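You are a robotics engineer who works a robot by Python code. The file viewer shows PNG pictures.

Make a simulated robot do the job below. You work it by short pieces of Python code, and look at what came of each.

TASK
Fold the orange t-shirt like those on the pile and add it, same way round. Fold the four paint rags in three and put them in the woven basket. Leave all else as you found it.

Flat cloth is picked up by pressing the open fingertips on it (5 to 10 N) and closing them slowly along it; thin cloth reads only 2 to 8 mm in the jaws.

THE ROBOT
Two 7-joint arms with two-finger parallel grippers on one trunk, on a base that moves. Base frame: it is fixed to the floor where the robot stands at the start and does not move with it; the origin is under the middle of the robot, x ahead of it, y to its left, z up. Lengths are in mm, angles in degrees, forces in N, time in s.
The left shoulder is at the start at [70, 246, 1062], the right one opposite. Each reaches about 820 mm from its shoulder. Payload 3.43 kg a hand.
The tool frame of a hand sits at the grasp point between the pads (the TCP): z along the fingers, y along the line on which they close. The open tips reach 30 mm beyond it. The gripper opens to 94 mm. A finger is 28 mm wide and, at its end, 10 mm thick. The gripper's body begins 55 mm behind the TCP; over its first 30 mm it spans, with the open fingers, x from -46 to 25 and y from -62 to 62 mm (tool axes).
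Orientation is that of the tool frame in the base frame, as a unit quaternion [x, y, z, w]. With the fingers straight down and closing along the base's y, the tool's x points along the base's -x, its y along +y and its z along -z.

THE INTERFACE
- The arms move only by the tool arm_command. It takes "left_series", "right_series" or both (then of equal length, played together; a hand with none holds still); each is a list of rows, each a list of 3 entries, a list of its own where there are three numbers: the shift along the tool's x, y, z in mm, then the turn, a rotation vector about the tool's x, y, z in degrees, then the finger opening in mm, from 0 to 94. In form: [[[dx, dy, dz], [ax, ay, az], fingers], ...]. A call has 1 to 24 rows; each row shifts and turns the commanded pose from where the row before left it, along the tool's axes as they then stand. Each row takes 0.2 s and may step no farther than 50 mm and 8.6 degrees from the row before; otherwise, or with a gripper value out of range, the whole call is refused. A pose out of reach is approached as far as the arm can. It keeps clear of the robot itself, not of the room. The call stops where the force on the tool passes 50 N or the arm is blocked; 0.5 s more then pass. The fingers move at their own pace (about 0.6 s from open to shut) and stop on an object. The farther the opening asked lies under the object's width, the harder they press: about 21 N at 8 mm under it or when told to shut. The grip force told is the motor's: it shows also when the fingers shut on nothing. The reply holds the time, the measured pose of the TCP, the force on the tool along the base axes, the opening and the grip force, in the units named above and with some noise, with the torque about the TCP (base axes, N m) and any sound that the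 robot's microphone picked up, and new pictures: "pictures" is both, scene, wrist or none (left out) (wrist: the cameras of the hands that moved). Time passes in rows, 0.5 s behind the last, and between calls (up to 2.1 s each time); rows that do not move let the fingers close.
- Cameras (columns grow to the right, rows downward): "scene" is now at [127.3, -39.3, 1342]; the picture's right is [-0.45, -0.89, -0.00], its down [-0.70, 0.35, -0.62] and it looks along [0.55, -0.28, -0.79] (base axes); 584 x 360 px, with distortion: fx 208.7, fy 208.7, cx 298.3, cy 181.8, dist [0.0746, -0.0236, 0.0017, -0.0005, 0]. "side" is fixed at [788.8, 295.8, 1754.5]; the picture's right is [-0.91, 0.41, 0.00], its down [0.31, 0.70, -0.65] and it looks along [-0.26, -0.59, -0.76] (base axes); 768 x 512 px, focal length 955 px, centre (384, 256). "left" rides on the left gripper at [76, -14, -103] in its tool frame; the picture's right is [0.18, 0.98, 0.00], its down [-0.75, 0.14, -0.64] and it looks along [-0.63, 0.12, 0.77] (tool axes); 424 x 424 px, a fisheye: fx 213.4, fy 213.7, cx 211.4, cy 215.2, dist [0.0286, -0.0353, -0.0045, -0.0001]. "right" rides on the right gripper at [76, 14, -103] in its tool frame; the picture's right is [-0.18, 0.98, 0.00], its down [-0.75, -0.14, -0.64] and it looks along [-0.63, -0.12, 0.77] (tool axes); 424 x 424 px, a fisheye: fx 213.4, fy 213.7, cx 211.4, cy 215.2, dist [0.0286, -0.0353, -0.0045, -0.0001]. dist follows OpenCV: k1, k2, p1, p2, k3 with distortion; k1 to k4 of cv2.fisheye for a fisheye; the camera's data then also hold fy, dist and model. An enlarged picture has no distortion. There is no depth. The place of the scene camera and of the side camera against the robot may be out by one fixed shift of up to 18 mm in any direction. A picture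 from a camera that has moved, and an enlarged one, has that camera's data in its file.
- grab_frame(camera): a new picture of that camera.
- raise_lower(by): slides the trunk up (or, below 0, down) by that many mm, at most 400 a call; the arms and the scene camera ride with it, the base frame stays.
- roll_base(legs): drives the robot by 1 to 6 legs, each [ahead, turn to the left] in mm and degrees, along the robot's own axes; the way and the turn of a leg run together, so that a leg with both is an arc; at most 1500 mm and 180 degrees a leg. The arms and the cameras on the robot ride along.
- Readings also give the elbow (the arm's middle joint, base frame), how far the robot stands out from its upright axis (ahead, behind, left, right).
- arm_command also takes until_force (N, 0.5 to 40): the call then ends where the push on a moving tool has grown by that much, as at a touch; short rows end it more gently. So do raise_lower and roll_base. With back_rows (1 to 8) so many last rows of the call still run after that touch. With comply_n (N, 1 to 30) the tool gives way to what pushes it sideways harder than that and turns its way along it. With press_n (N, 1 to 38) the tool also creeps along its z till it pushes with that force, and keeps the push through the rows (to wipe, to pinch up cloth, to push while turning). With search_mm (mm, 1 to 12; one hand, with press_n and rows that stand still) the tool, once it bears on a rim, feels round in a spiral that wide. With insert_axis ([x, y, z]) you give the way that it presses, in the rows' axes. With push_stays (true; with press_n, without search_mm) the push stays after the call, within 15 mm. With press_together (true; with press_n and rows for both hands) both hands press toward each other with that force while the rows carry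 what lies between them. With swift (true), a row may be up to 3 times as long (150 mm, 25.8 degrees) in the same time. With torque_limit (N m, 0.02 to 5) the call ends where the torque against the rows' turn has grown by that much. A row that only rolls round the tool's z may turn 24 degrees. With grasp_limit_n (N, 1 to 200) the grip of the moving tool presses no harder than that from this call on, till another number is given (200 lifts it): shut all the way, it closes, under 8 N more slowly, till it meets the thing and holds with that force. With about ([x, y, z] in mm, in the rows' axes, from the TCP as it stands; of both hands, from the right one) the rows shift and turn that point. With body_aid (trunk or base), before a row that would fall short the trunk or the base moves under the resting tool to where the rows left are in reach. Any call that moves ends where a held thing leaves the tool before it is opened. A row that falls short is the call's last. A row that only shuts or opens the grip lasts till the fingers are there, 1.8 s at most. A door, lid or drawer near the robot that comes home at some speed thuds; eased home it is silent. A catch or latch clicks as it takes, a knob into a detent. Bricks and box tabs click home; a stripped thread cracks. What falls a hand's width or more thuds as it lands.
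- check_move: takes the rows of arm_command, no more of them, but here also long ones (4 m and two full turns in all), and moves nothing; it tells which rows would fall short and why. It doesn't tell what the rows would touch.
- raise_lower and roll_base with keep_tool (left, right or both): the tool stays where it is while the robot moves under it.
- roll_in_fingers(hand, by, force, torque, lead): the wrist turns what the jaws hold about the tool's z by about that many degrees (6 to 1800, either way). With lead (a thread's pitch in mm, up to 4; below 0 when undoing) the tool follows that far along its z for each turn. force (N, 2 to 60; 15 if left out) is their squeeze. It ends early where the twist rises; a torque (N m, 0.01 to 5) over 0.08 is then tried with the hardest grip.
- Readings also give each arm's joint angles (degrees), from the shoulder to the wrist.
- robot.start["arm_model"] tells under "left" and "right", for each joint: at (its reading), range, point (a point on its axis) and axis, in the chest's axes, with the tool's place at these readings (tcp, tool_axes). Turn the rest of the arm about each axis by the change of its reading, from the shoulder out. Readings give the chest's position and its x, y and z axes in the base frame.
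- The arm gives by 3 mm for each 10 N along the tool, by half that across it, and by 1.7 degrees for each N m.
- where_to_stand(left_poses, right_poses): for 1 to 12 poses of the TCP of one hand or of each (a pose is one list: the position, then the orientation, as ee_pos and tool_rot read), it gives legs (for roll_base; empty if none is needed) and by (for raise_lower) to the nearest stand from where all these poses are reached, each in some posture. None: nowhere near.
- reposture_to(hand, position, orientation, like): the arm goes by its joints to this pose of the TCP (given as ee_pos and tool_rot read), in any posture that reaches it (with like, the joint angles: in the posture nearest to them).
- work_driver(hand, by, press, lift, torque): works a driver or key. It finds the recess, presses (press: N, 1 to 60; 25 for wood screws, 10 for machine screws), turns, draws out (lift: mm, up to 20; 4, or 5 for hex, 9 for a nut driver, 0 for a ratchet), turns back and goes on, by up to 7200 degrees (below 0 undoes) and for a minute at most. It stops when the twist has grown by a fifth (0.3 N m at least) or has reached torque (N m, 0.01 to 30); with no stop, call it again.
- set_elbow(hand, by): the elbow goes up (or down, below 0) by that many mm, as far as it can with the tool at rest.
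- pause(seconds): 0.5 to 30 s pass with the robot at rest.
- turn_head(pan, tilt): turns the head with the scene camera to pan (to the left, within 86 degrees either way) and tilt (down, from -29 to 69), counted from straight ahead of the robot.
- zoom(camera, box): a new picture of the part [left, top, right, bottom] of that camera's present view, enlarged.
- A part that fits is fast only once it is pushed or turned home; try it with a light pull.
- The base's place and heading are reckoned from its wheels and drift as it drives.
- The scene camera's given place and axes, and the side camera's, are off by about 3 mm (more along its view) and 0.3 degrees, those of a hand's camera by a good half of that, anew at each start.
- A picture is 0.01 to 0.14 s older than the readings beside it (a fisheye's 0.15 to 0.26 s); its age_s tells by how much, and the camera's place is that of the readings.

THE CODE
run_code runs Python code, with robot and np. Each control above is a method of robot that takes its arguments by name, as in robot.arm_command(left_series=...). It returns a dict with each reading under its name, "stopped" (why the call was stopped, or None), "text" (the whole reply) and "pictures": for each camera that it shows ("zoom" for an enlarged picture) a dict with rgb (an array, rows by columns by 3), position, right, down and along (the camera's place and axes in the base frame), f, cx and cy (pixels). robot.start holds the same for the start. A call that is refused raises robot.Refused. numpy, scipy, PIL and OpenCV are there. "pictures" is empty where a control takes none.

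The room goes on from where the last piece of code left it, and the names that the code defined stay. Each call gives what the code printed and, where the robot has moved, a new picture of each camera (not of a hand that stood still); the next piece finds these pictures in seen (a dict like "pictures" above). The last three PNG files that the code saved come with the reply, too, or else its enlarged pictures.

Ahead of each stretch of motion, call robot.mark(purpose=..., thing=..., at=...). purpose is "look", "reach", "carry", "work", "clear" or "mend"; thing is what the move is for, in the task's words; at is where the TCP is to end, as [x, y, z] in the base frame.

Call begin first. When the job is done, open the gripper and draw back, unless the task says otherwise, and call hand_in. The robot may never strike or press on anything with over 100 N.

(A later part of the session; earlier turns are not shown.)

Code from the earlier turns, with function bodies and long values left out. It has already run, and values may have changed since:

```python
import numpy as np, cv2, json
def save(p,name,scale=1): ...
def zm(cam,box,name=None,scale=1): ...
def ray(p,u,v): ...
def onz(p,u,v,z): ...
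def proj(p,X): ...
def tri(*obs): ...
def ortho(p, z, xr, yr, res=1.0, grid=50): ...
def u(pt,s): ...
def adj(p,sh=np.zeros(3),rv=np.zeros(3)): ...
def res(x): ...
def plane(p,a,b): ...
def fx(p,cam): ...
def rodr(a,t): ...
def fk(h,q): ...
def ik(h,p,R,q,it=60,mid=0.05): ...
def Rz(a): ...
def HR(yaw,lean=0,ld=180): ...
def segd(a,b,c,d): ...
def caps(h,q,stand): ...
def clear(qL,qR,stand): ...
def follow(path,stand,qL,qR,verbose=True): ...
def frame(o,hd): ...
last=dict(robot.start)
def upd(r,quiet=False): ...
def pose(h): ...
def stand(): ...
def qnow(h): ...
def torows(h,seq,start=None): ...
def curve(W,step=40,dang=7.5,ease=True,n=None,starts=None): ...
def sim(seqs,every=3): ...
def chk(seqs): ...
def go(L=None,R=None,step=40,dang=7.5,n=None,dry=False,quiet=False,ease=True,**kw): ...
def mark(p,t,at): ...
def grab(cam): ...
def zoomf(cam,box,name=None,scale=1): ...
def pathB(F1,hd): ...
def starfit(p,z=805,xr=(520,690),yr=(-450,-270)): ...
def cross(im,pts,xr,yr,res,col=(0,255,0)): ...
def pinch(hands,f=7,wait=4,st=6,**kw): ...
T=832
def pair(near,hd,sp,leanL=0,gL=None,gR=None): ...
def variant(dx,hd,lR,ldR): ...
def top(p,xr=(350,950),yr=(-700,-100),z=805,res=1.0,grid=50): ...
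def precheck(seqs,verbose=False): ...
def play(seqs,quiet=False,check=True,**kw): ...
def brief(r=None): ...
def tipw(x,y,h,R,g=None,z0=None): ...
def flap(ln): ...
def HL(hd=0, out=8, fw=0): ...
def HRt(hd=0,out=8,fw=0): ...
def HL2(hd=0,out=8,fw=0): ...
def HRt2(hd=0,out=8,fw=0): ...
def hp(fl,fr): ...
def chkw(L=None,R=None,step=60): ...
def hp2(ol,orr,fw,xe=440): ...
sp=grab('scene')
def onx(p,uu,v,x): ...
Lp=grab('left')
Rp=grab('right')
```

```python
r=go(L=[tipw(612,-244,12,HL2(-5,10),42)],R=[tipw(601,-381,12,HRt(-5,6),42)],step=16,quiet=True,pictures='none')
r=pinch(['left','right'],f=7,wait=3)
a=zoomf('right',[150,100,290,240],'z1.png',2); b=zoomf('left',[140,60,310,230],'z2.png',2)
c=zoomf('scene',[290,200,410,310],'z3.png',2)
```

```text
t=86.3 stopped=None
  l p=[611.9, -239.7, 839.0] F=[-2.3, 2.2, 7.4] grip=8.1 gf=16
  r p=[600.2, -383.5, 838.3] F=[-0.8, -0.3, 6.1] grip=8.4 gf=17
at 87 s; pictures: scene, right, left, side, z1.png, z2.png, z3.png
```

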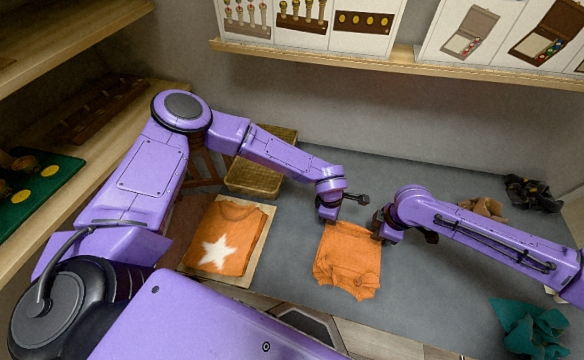

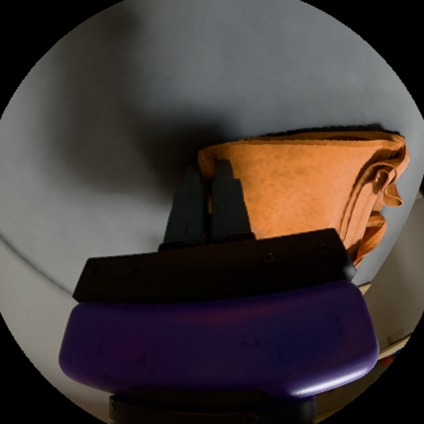

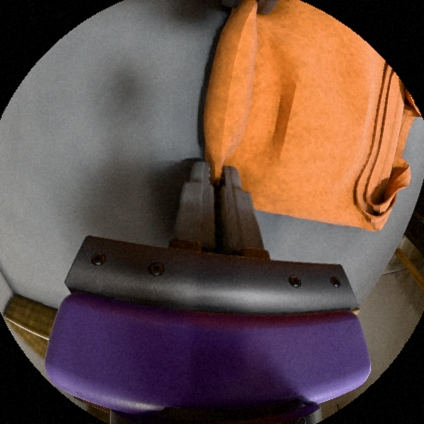

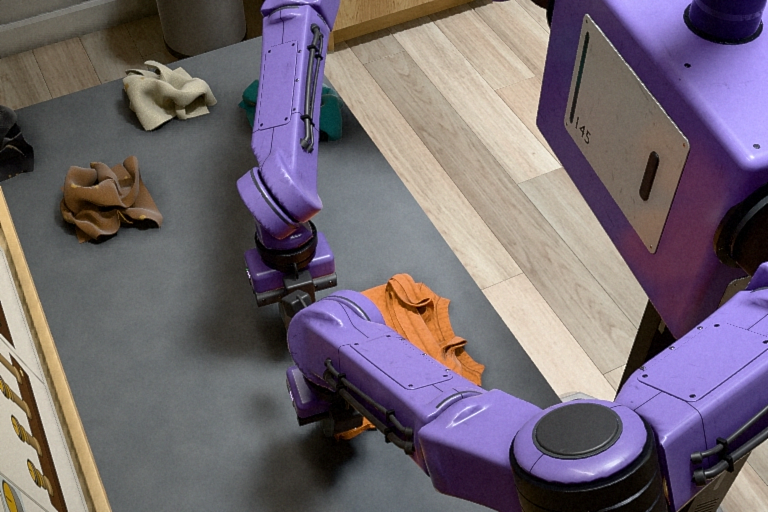

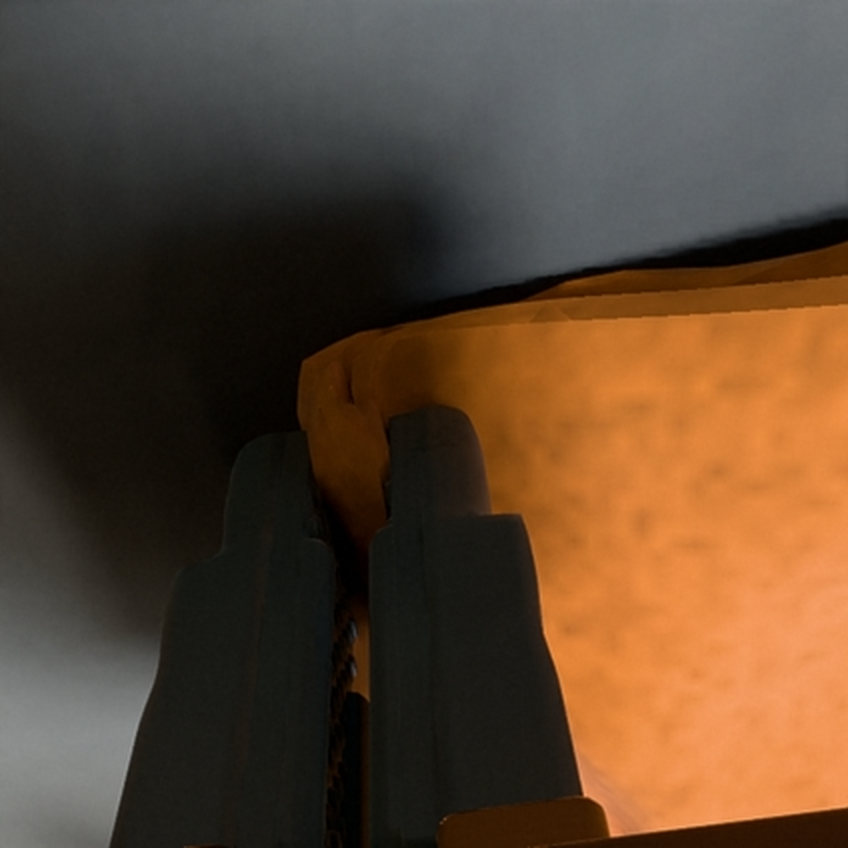

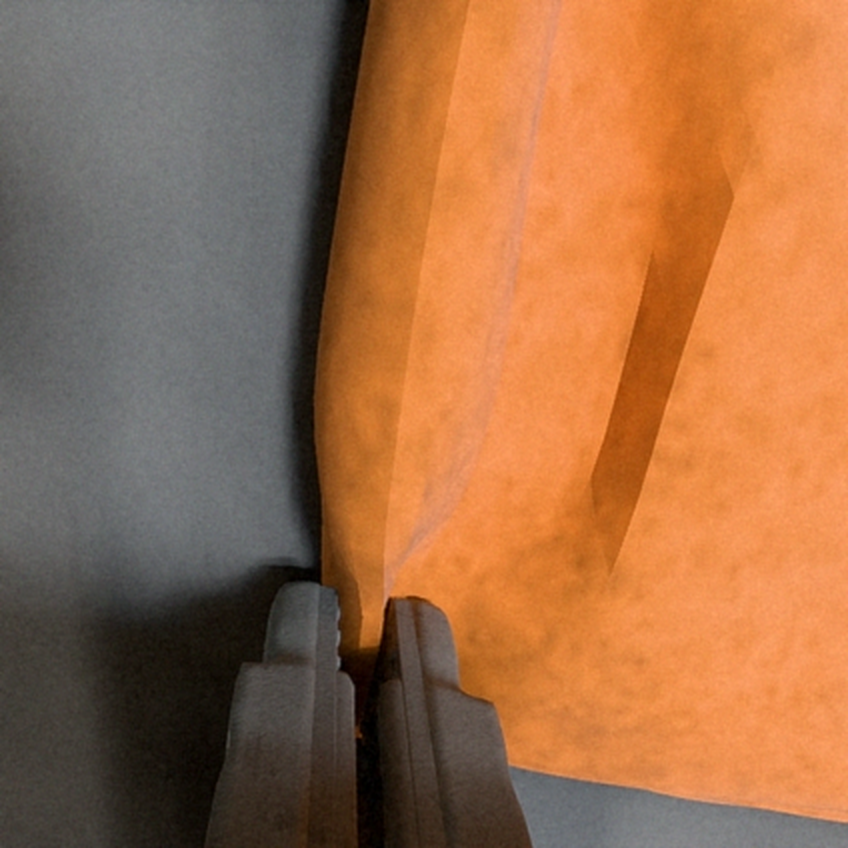

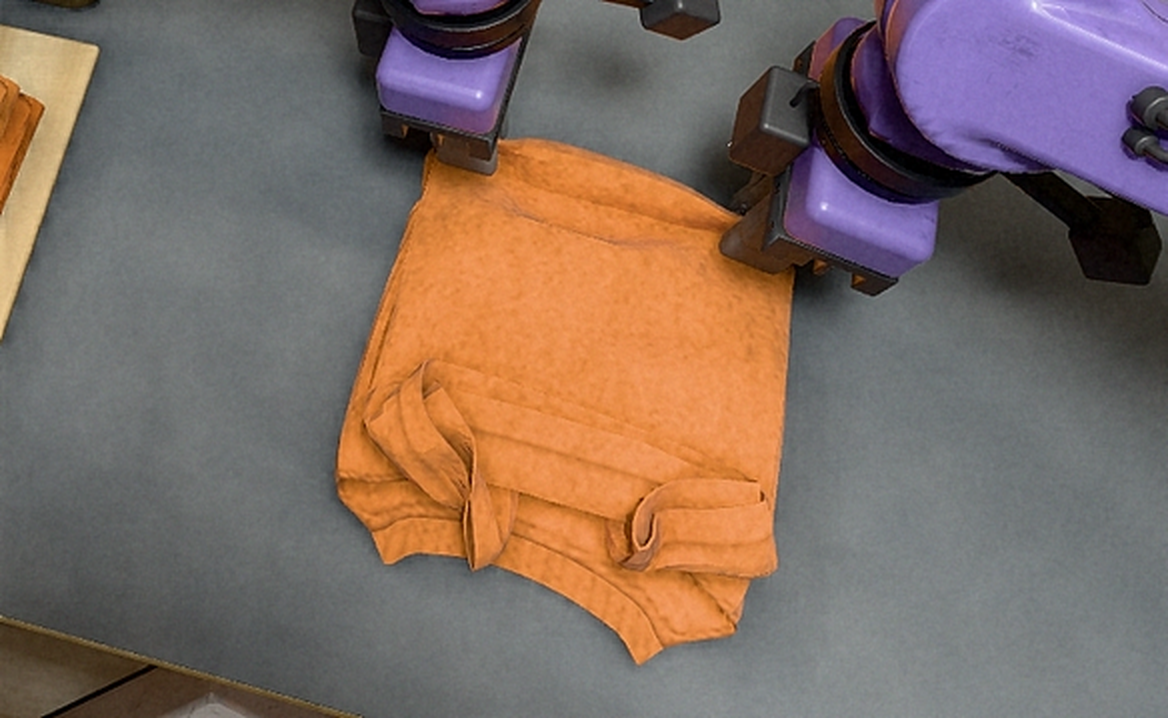

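```python
def pk(cx,cy,h,hd,sp=137,fw=0,g=None,ol=11,orr=5,z0=None):
    c=np.array([-np.sin(np.radians(hd)),np.cos(np.radians(hd))])*sp/2
    return tipw(cx+c[0],cy+c[1],h,HL2(hd,ol,fw),g,z0),tipw(cx-c[0],cy-c[1],h,HRt(hd,orr,fw),g,z0)
def tips(h): p,R=pose(h); return p+R[:,2]*30
print(tips('left'),tips('right'),np.linalg.norm(tips('left')-tips('right')))
W=[pk(598,-312,60,-5,136),pk(575,-300,170,-9,136),pk(575,-270,300,-20,136)]
mark('carry','orange t-shirt',(384,-11,892))
r=go(L=[w[0] for w in W],R=[w[1] for w in W],step=28)
print(last['left_elbow'],last['right_elbow'])
c=zoomf('scene',[250,150,430,330],'z3.png',2); d=zoomf('side',[200,100,600,400],'z2.png',1.5)
```

```text
[ 611.53396903 -244.80135051  809.4391772 ] [ 600.52121988 -380.20811085  808.48288606] 135.85722609529287
t=89.7 stopped=None
  l p=[601.4, -199.8, 1129.1] F=[-0.7, -0.1, -1.1] grip=6.5 gf=12
  r p=[551.4, -335.1, 1128.8] F=[0.0, -0.4, -1.1] grip=8.1 gf=16
[484.0, 145.0, 1313.0] [416.0, -659.0, 1291.0]
at 90 s; pictures: scene, right, left, side, z3.png, z2.png
```

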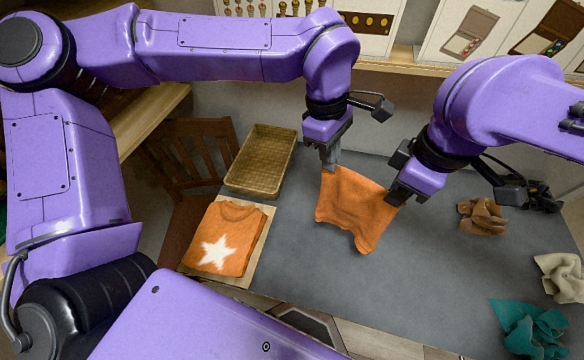

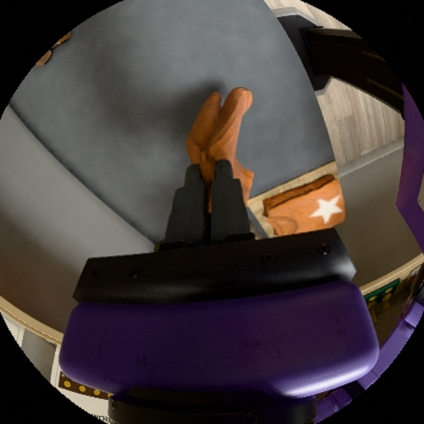

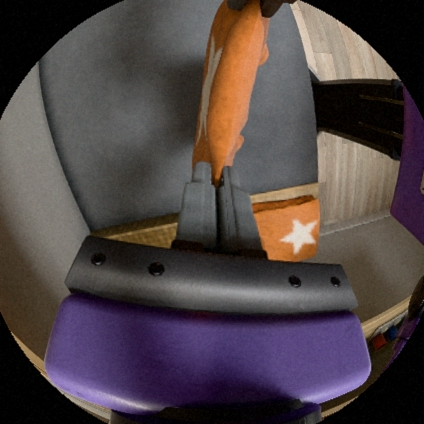

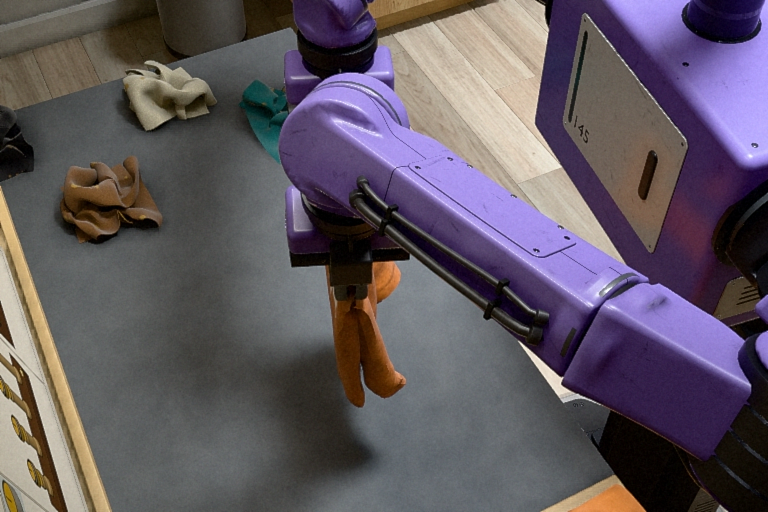

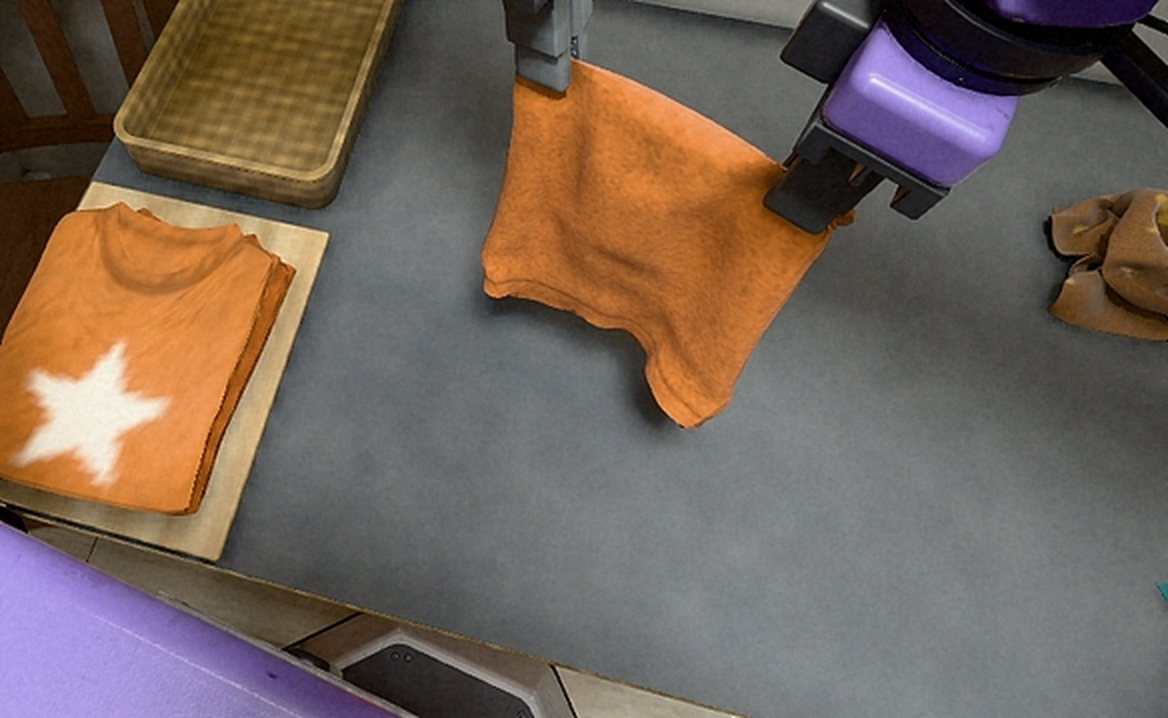

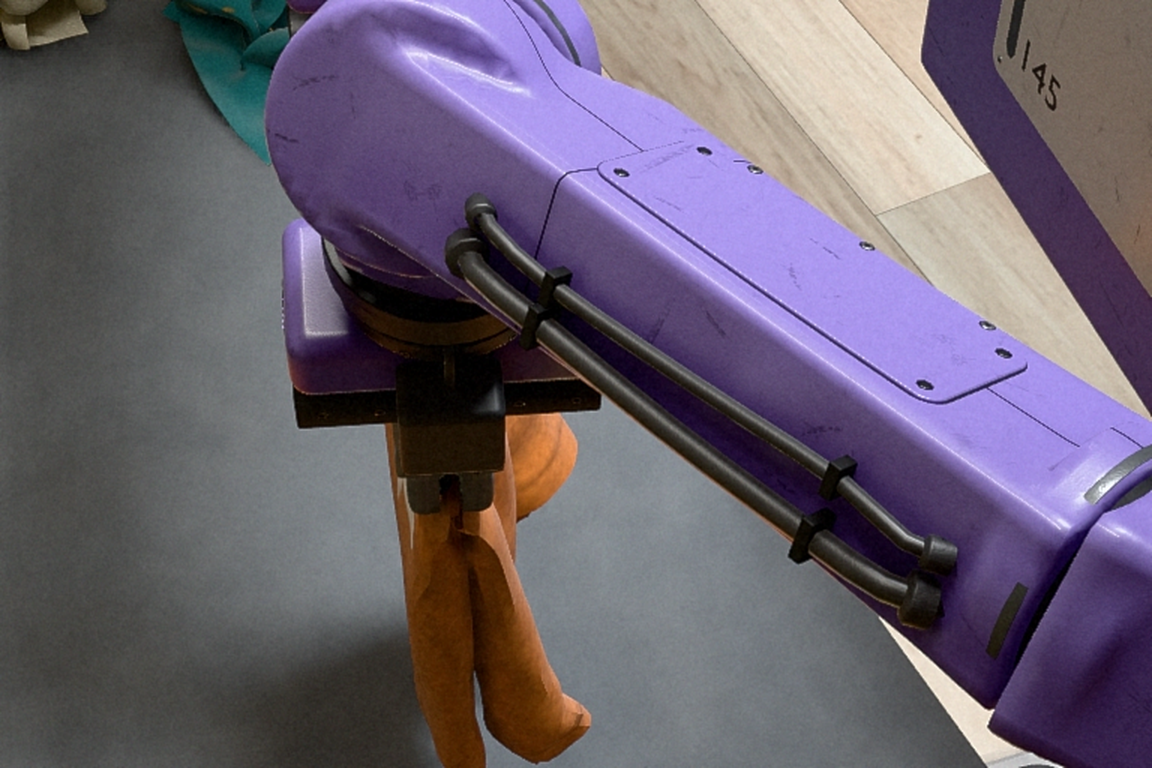

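```python
mark('carry','orange t-shirt',(545,-90,1129))
r=upd(robot.roll_base(legs=[[0,35]]))
print(last['robot x, y, heading'],last['left_elbow'],last['right_elbow'],tips('left'),tips('right'))
Lp=grab('left'); Rp=grab('right'); sp=grab('scene')
save(np.hstack([top(q,(320,660),(-100,220),845,.6,20) for q in(sp,Lp,Rp)]),'o2.png')
```

```text
t=92.6 stopped=None
  l p=[499.1, 49.8, 1128.8] F=[-0.3, -0.3, -0.4] grip=6.2 gf=13
  r p=[539.8, -88.1, 1128.3] F=[-0.2, -0.4, -0.3] grip=8.1 gf=16
[175.1, -227.5, 30.7] [198.0, 256.0, 1313.0] [625.0, -428.0, 1291.0] [ 500.82708868   44.29588339 1099.35985963] [ 539.222479    -85.65817335 1098.4051183 ]
at 93 s; pictures: scene, right, left, side, o2.png
```

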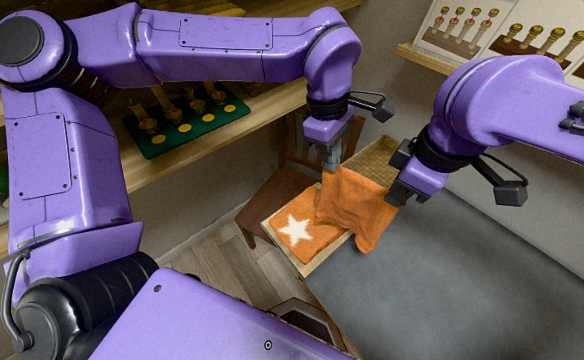

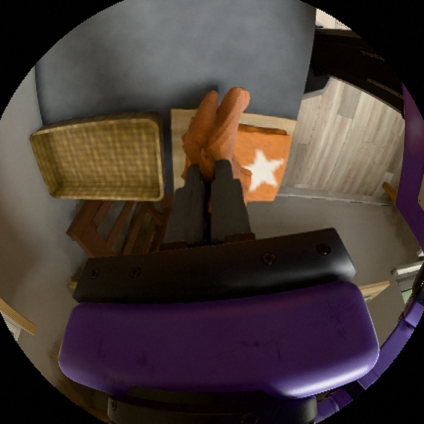

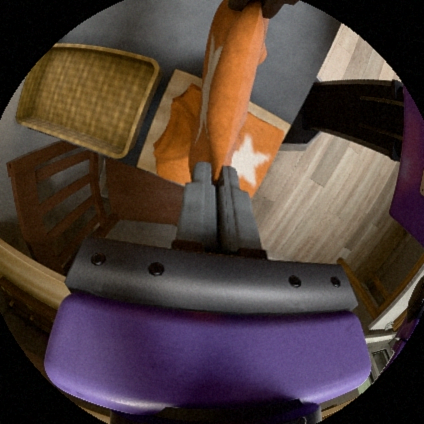

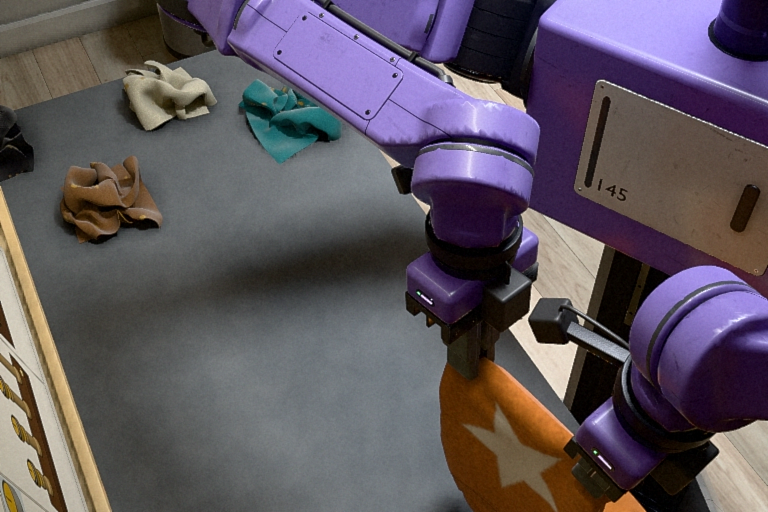

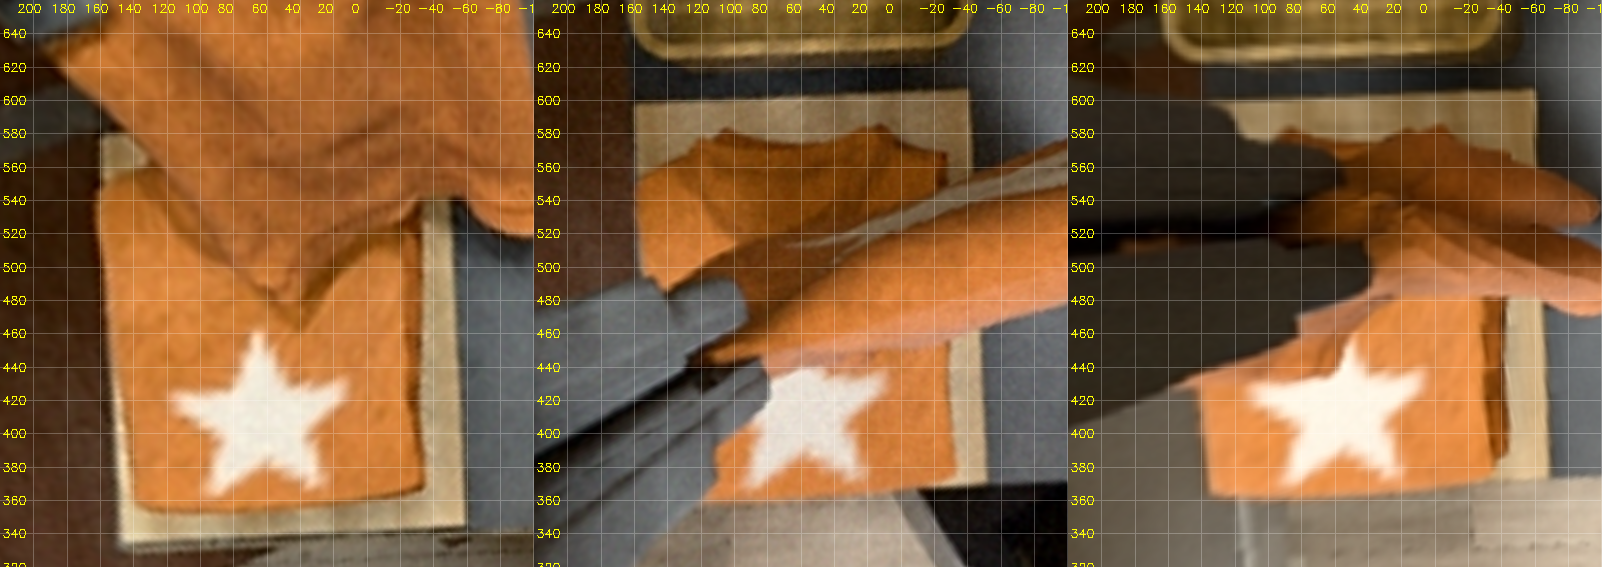

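```python
print('hem L corner',tri((c,*u((486,285),2)),(d,*u((588,722),1.5))))
print('hem L corner2',tri((c,*u((497,298),2)),(d,*u((545,762),1.5))))
print('hem R corner',tri((c,*u((690,428),2)),(d,*u((577,450),1.5))))
a=zoomf('right',[170,70,290,190],'z1.png',2); b=zoomf('scene',[290,150,410,270],'z2.png',2)
ZP=847
def lay(prof,xs=0):
    W=[pk(x,51+(x-364)*0.06,h,3.5,136,fw,z0=ZP) for x,h,fw in prof]; return [w[0] for w in W],[w[1] for w in W]
Lw,Rw=lay([(592,240,0),(575,212,0),(535,190,0),(480,145,0),(420,80,0),(388,32,0),(378,16,0)])
s=go(L=Lw,R=Rw,step=28,dry=True)
qL=qnow('left'); st=stand(); B=Rz(st[2]); o=np.array([st[0],st[1],st[3]])
for p_,R_,g_ in s['left']:
    qL,e=ik('left',B.T@(p_-o),B.T@R_,qL); print((B@fk('left',qL)[2][3]+o).round(),end=' ')
```

```text
hem L corner (array([ 547.5, -189.7,  925.7]), [0.1, 0.1])
hem L corner2 (array([ 559.8, -199.5,  886.9]), [2.4, 2.4])
hem R corner (array([ 491.1, -329.6,  917.1]), [3.4, 3.4])
rows 18 model: err 0 0 {'arms': 30, 'shelf': 161, 'wall': 271, 'table': 224, 'body': 59} [105  67  56 131  69  77 -79] [105   2  66 116 -72 -70  69]
check: every row is in reach
[ 210.  254. 1308.] [ 226.  249. 1303.] [ 240.  244. 1299.] [ 250.  240. 1295.] [ 255.  238. 1292.] [ 251.  244. 1286.] [ 235.  257. 1277.] [ 215.  270. 1272.] [ 196.  279. 1264.] [ 179.  287. 1256.] [ 164.  293. 1247.] [ 148.  298. 1238.] [ 134.  302. 1229.] [ 121.  305. 1219.] [ 109.  307. 1210.] [ 100.  307. 1201.] [  93.  308. 1194.] [  91.  308. 1191.]
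at 95 s; pictures: scene, side, z1.png, z2.png
```

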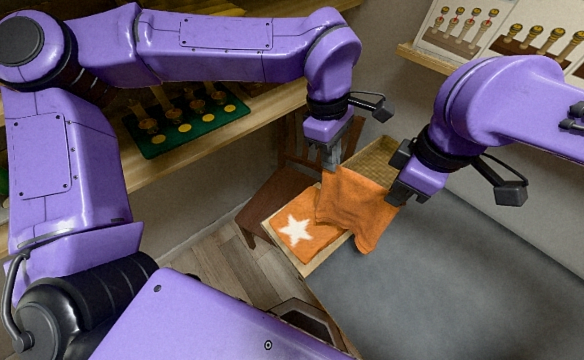

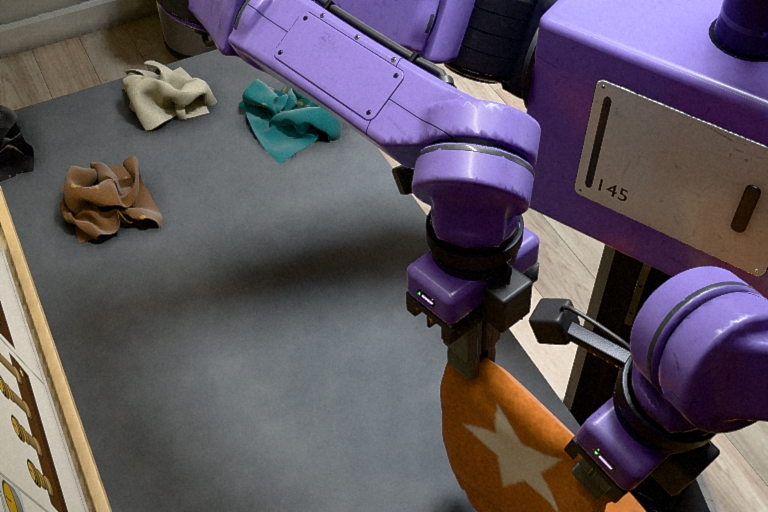

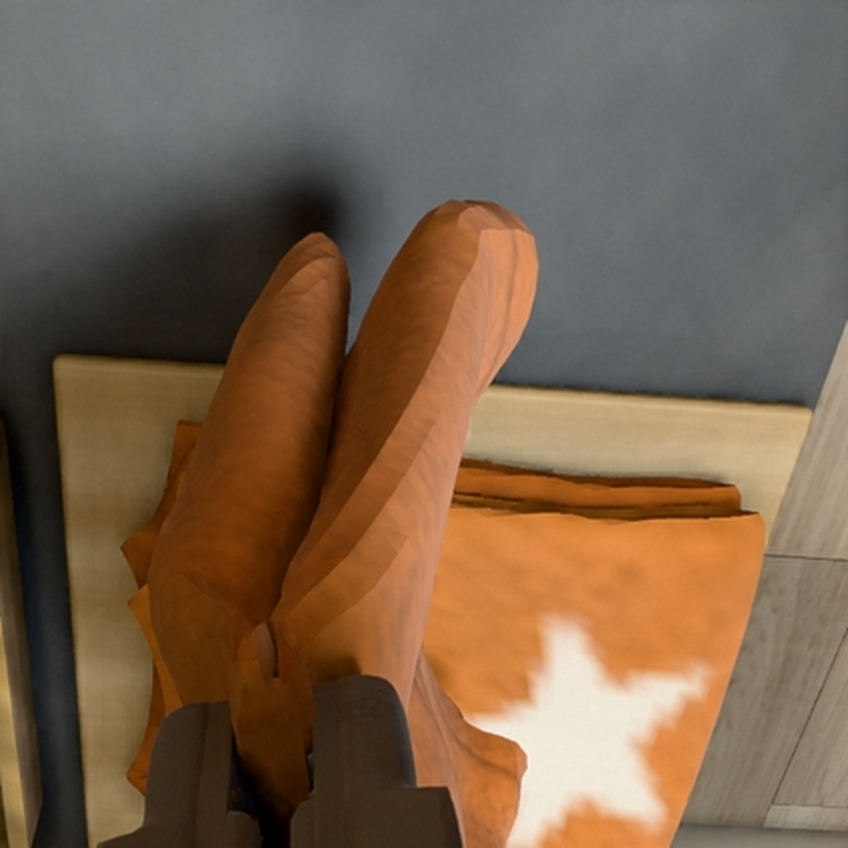

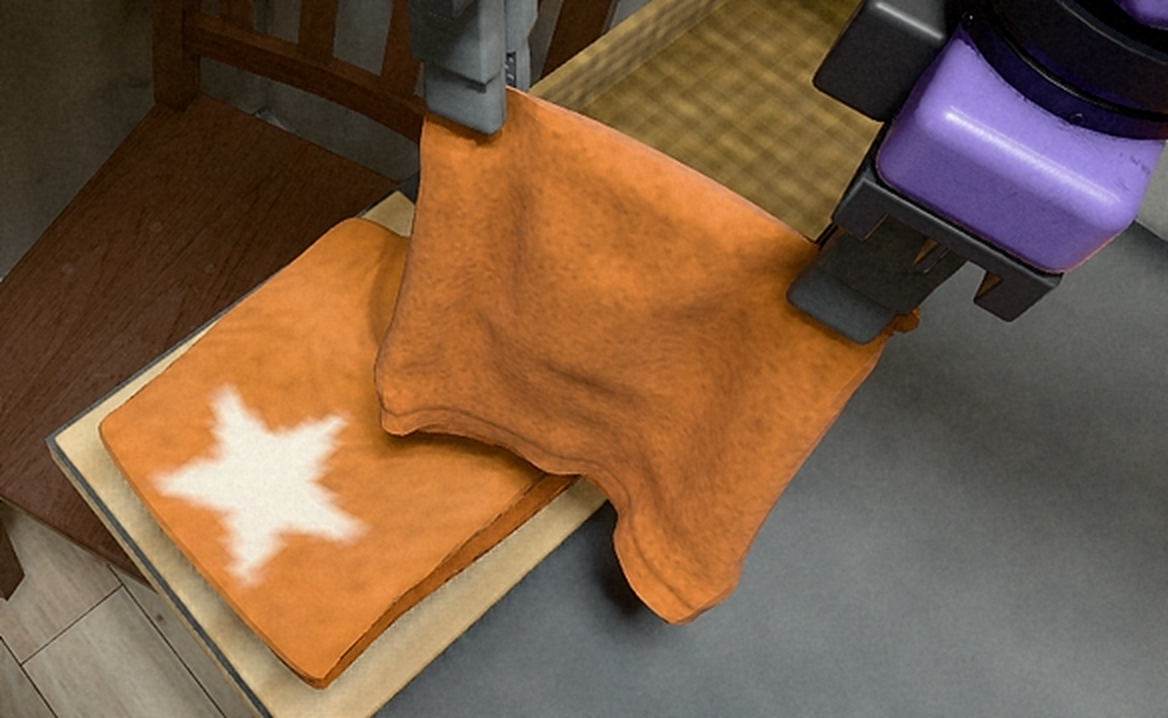

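```python
sp=grab('scene'); Lp=grab('left'); Rp=grab('right')
save(sp,'z1.png',2.5); save(Lp,'z2.png',3); save(Rp,'z3.png',3)
print(sp['position'],Lp['position'],Rp['position'])
```

```text
[ 263.6 -140.7 1455.1] [ 527.7    2.2 1243.6] [ 549.5 -173.2 1223.8]
at 95 s; pictures: z1.png, z2.png, z3.png
```

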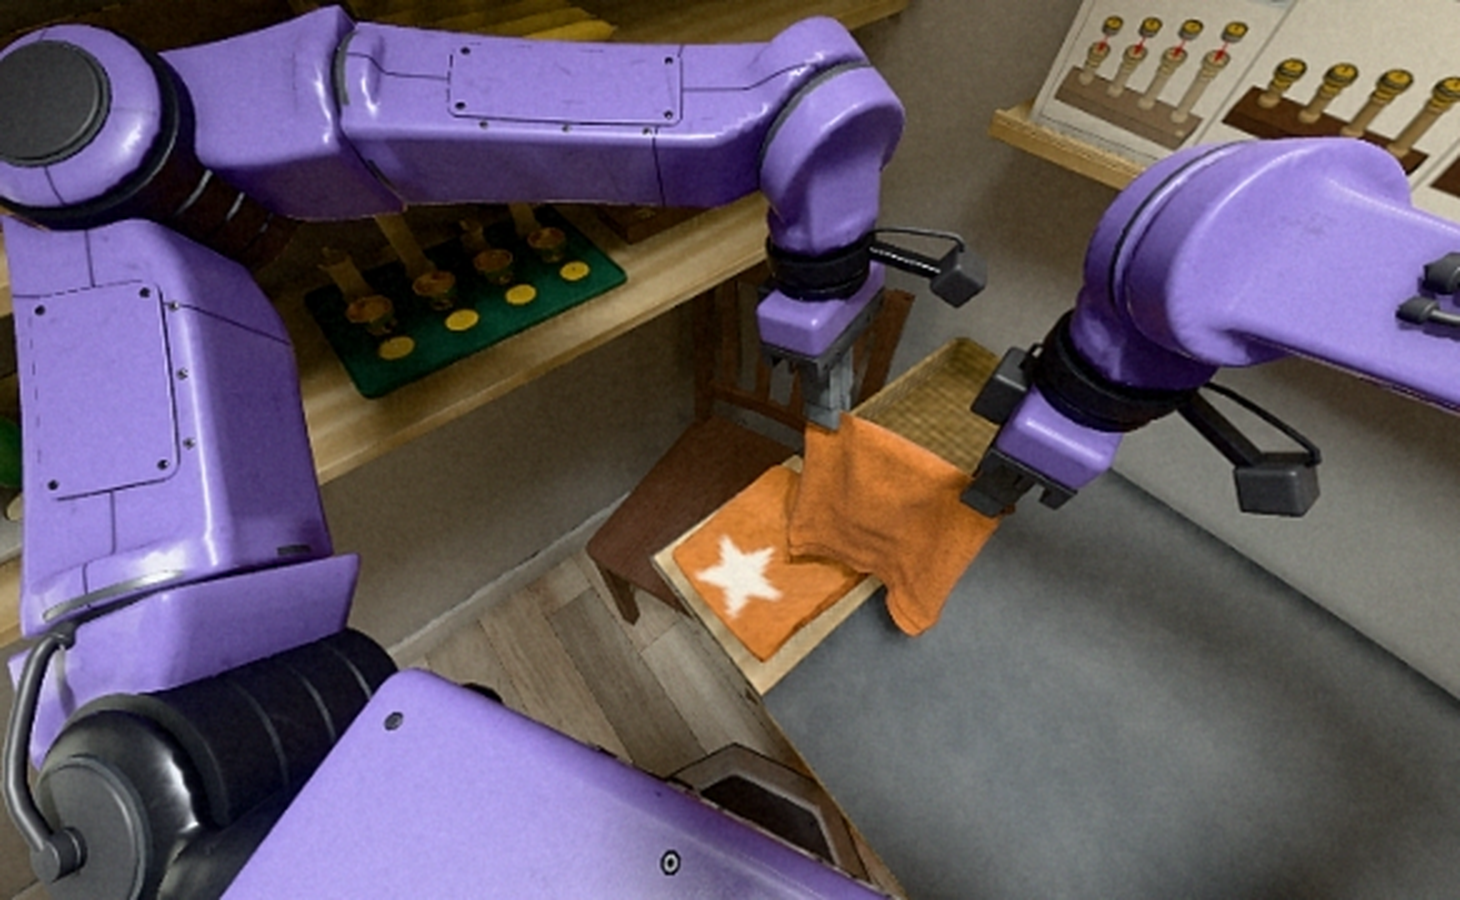

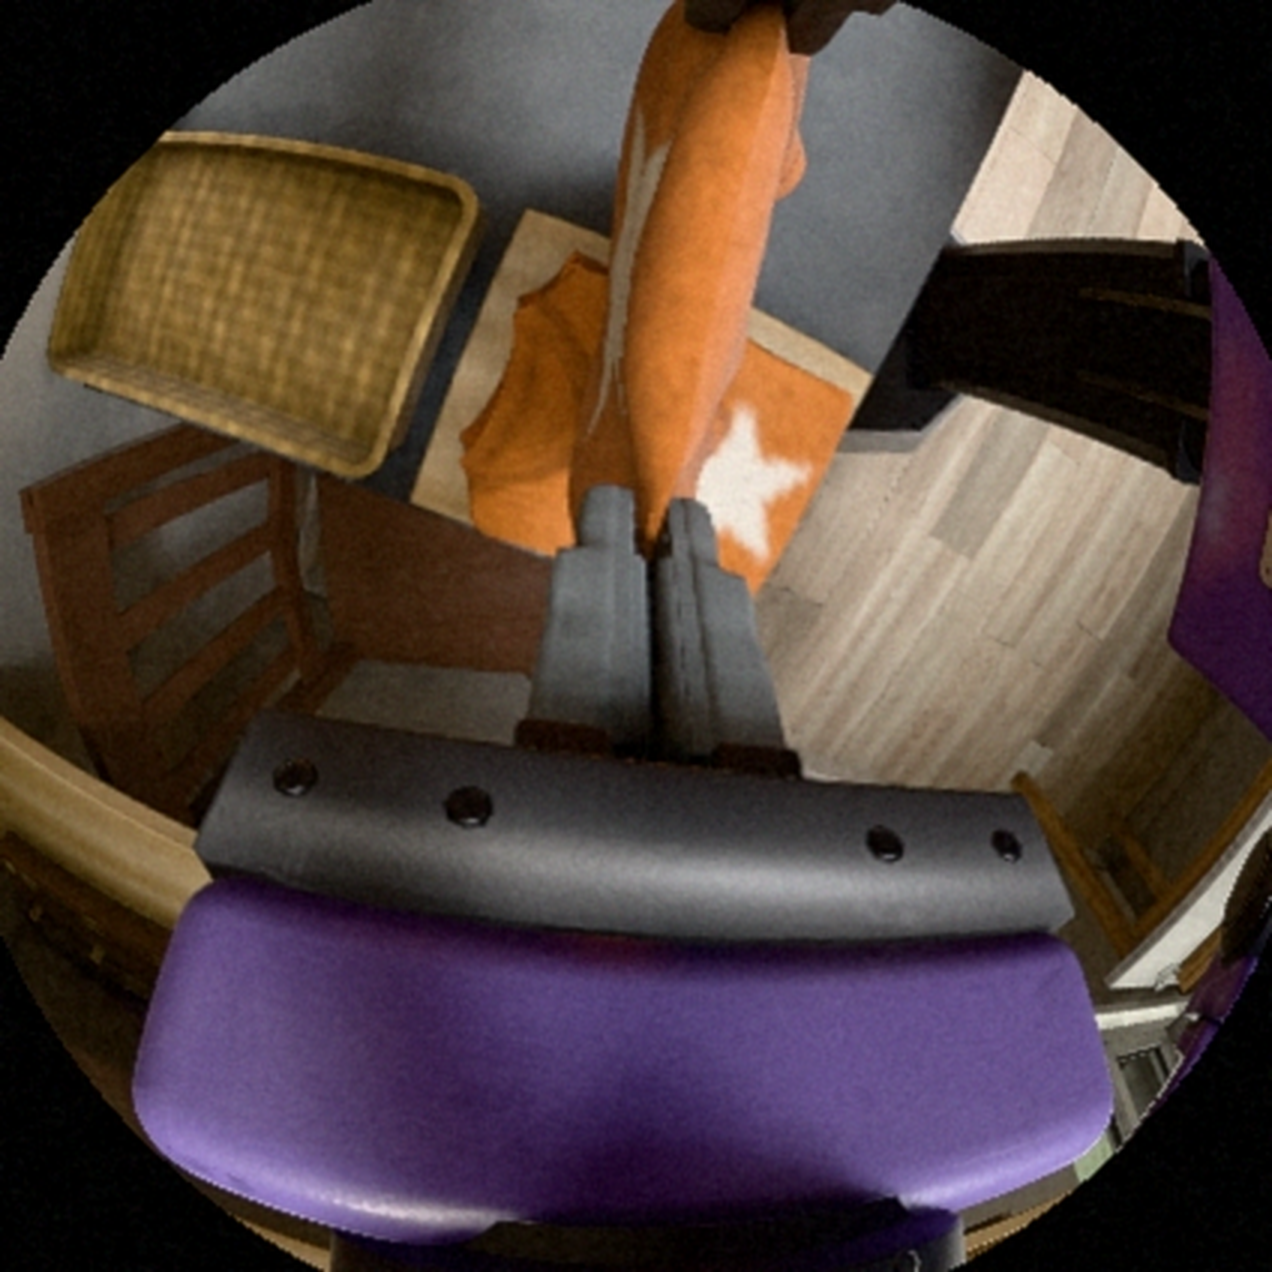

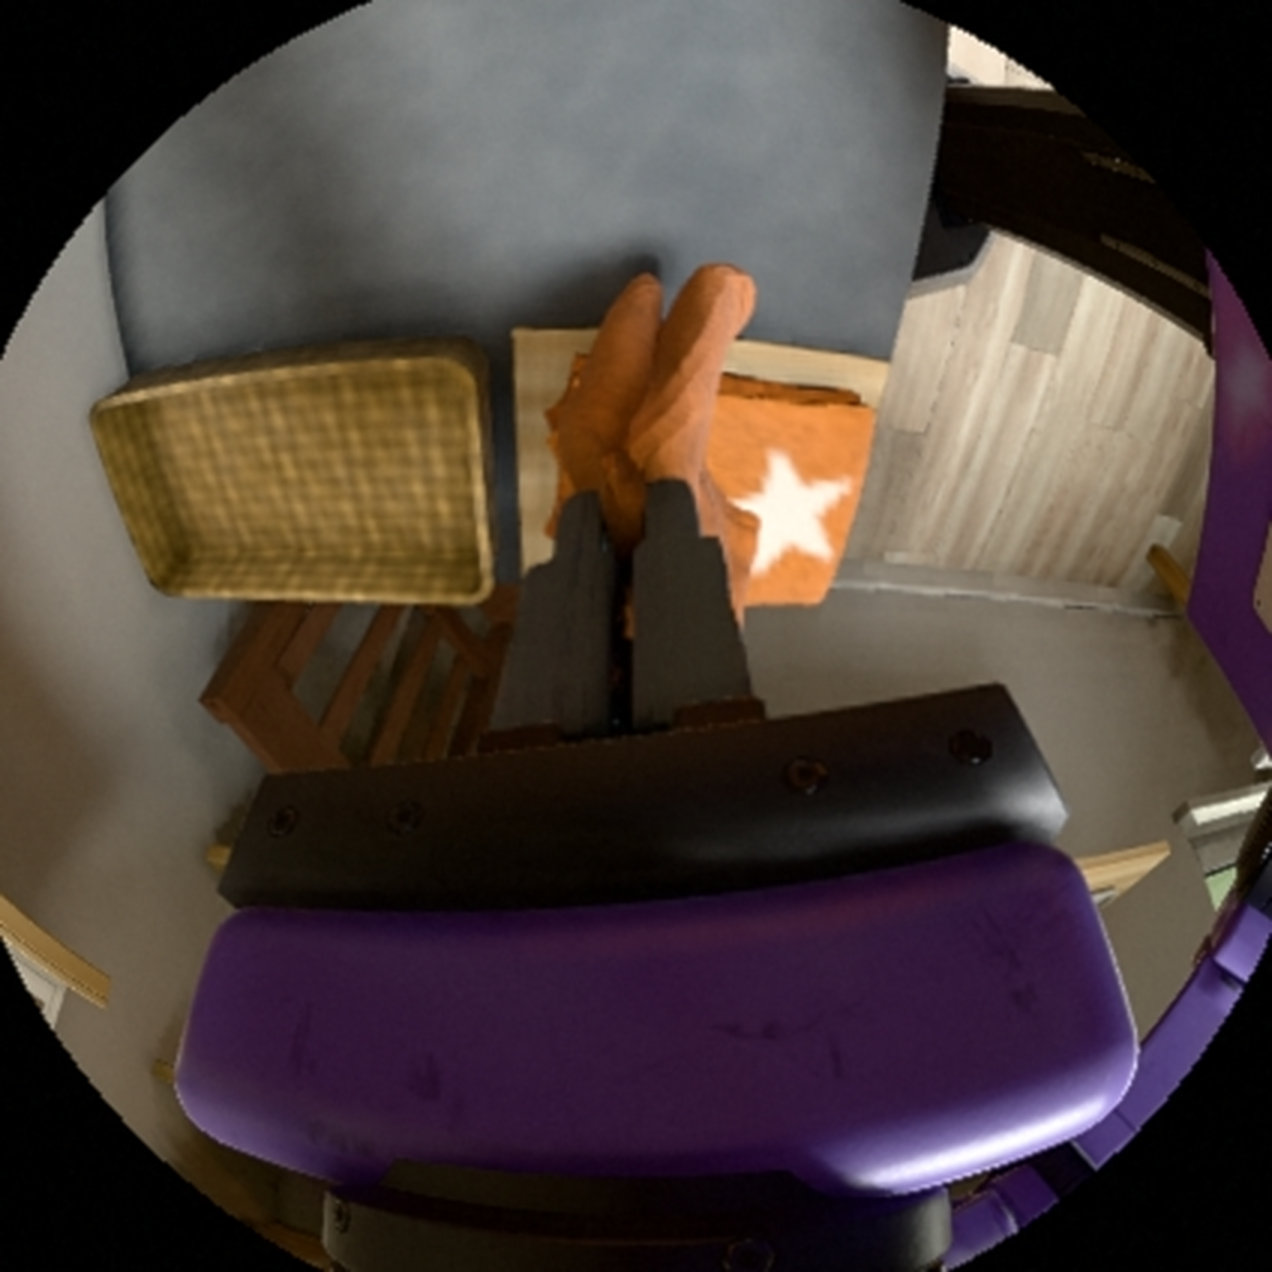

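```python
n1,c1=plane(sp,u((325,482),2.5),u((765,258),2.5)); n2,c2=plane(Lp,u((0,715),3),u((195,828),3))
for x in(100,400,700): print(np.linalg.solve(np.array([n1,n2,[1,0,0]]),[c1,c2,x]).round())
for nm,A,B_ in [('near-right',(467,186),(476,352)),('near-left',(368,472),(488,598)),('far-left',(52,363),(160,590))]:
    print(nm,tri((Lp,*u(A,3)),(Rp,*u(B_,3))))
print('far-left',tri((sp,*u((962,339),2.5)),(Lp,*u((52,363),3)),(Rp,*u((160,590),3))))
print('chair top',tri((sp,*u((912,292),2.5)),(Lp,*u((22,493),3)),(Rp,*u((200,700),3))))
save(np.hstack([top(q,(580,980),(-100,220),866,.6,20) for q in(Lp,Rp)]),'o2.png')
```

```text
[100. 380. 963.]
[400. 391. 968.]
[700. 402. 974.]
near-right (array([636.5, -39.3, 846.5]), [8.3, 8.3])
near-left (array([626.2, 150.9, 853.2]), [2.0, 2.0])
far-left (array([947.4, 170.2, 845.7]), [1.6, 1.6])
far-left (array([948.1, 170.8, 845.6]), [1.1, 1.2, 2.1])
chair top (array([914.8, 264.7, 893.9]), [4.8, 4.2, 3.3])
at 95 s; pictures: o2.png
```

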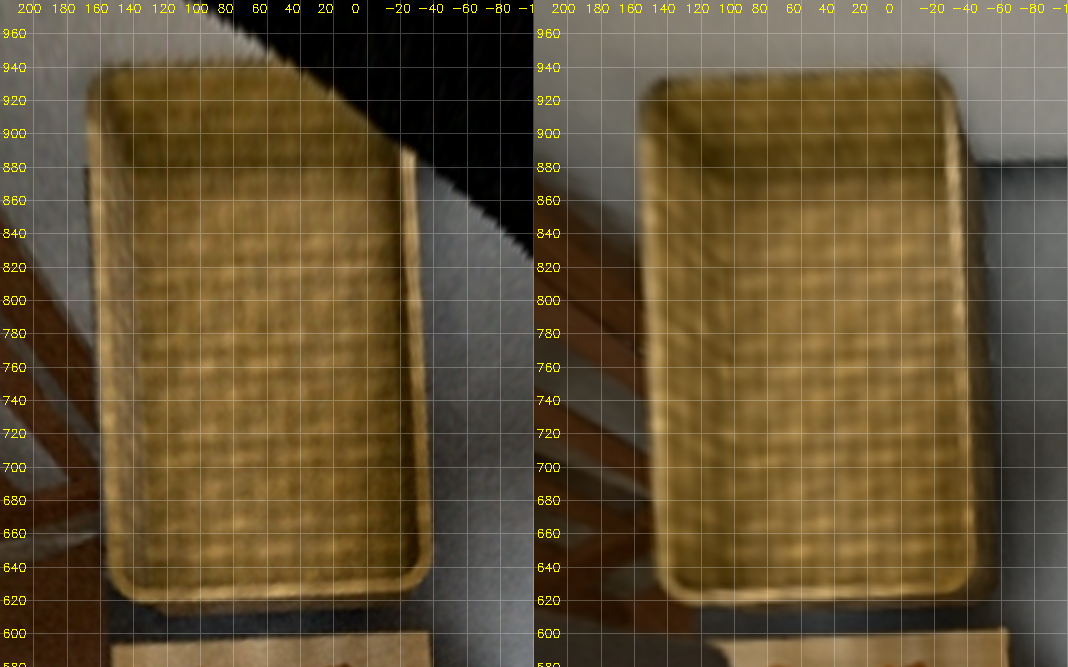

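```python
mark('carry','orange t-shirt',(596,-3,1115))
r=upd(robot.roll_base(legs=[[-80,0]]))
print(last['robot x, y, heading'])
Lw,Rw=lay([(606,244,0)])
r=go(L=Lw,R=Rw,step=28)
print(last['left_elbow'],last['right_elbow'],tips('left'),tips('right'))
Lp=grab('left'); Rp=grab('right'); sp=grab('scene')
save(np.hstack([top(q,(320,660),(-100,220),845,.6,20) for q in(sp,Lp,Rp)]),'o2.png')
b=zoomf('scene',[250,130,400,280],'z2.png',2)
Lw,Rw=lay([(590,218,0),(555,198,0),(490,150,0),(420,80,0),(388,32,0),(378,16,0)])
s=go(L=Lw,R=Rw,step=28,dry=True)
qL=qnow('left'); st=stand(); B=Rz(st[2]); o=np.array([st[0],st[1],st[3]])
for p_,R_,g_ in s['left'][::3]:
    qL,e=ik('left',B.T@(p_-o),B.T@R_,qL); print((B@fk('left',qL)[2][3]+o).round(),end=' ')
```

```text
t=97.0 stopped=None
  l p=[430.0, 8.6, 1129.1] F=[-0.6, -0.7, -0.5] grip=6.2 gf=12
  r p=[470.3, -129.3, 1128.7] F=[-0.3, 0.3, -0.5] grip=8.1 gf=16
[103.4, -272.2, 30.9]
t=99.6 stopped=None
  l p=[602.7, 139.1, 1120.4] F=[-0.4, -0.5, -0.9] grip=6.2 gf=12
  r p=[611.2, -4.9, 1119.9] F=[1.1, 0.5, -0.1] grip=8.1 gf=16
[271.0, 125.0, 1269.0] [547.0, -347.0, 1272.0] [ 602.99512406  133.32123205 1090.96330958] [ 610.99946805   -2.48965987 1089.99765816]
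rows 14 model: err 0 0 {'arms': 30, 'shelf': 151, 'wall': 261, 'table': 224, 'body': 134} [103  57  60 114  78  76 -87] [103   5  65 105 -66 -70  53]
check: every row is in reach
[ 262.  138. 1269.] [ 201.  200. 1269.] [ 147.  236. 1253.] [ 104.  256. 1230.] [  79.  264. 1206.]
at 101 s; pictures: scene, right, left, side, o2.png, z2.png
```

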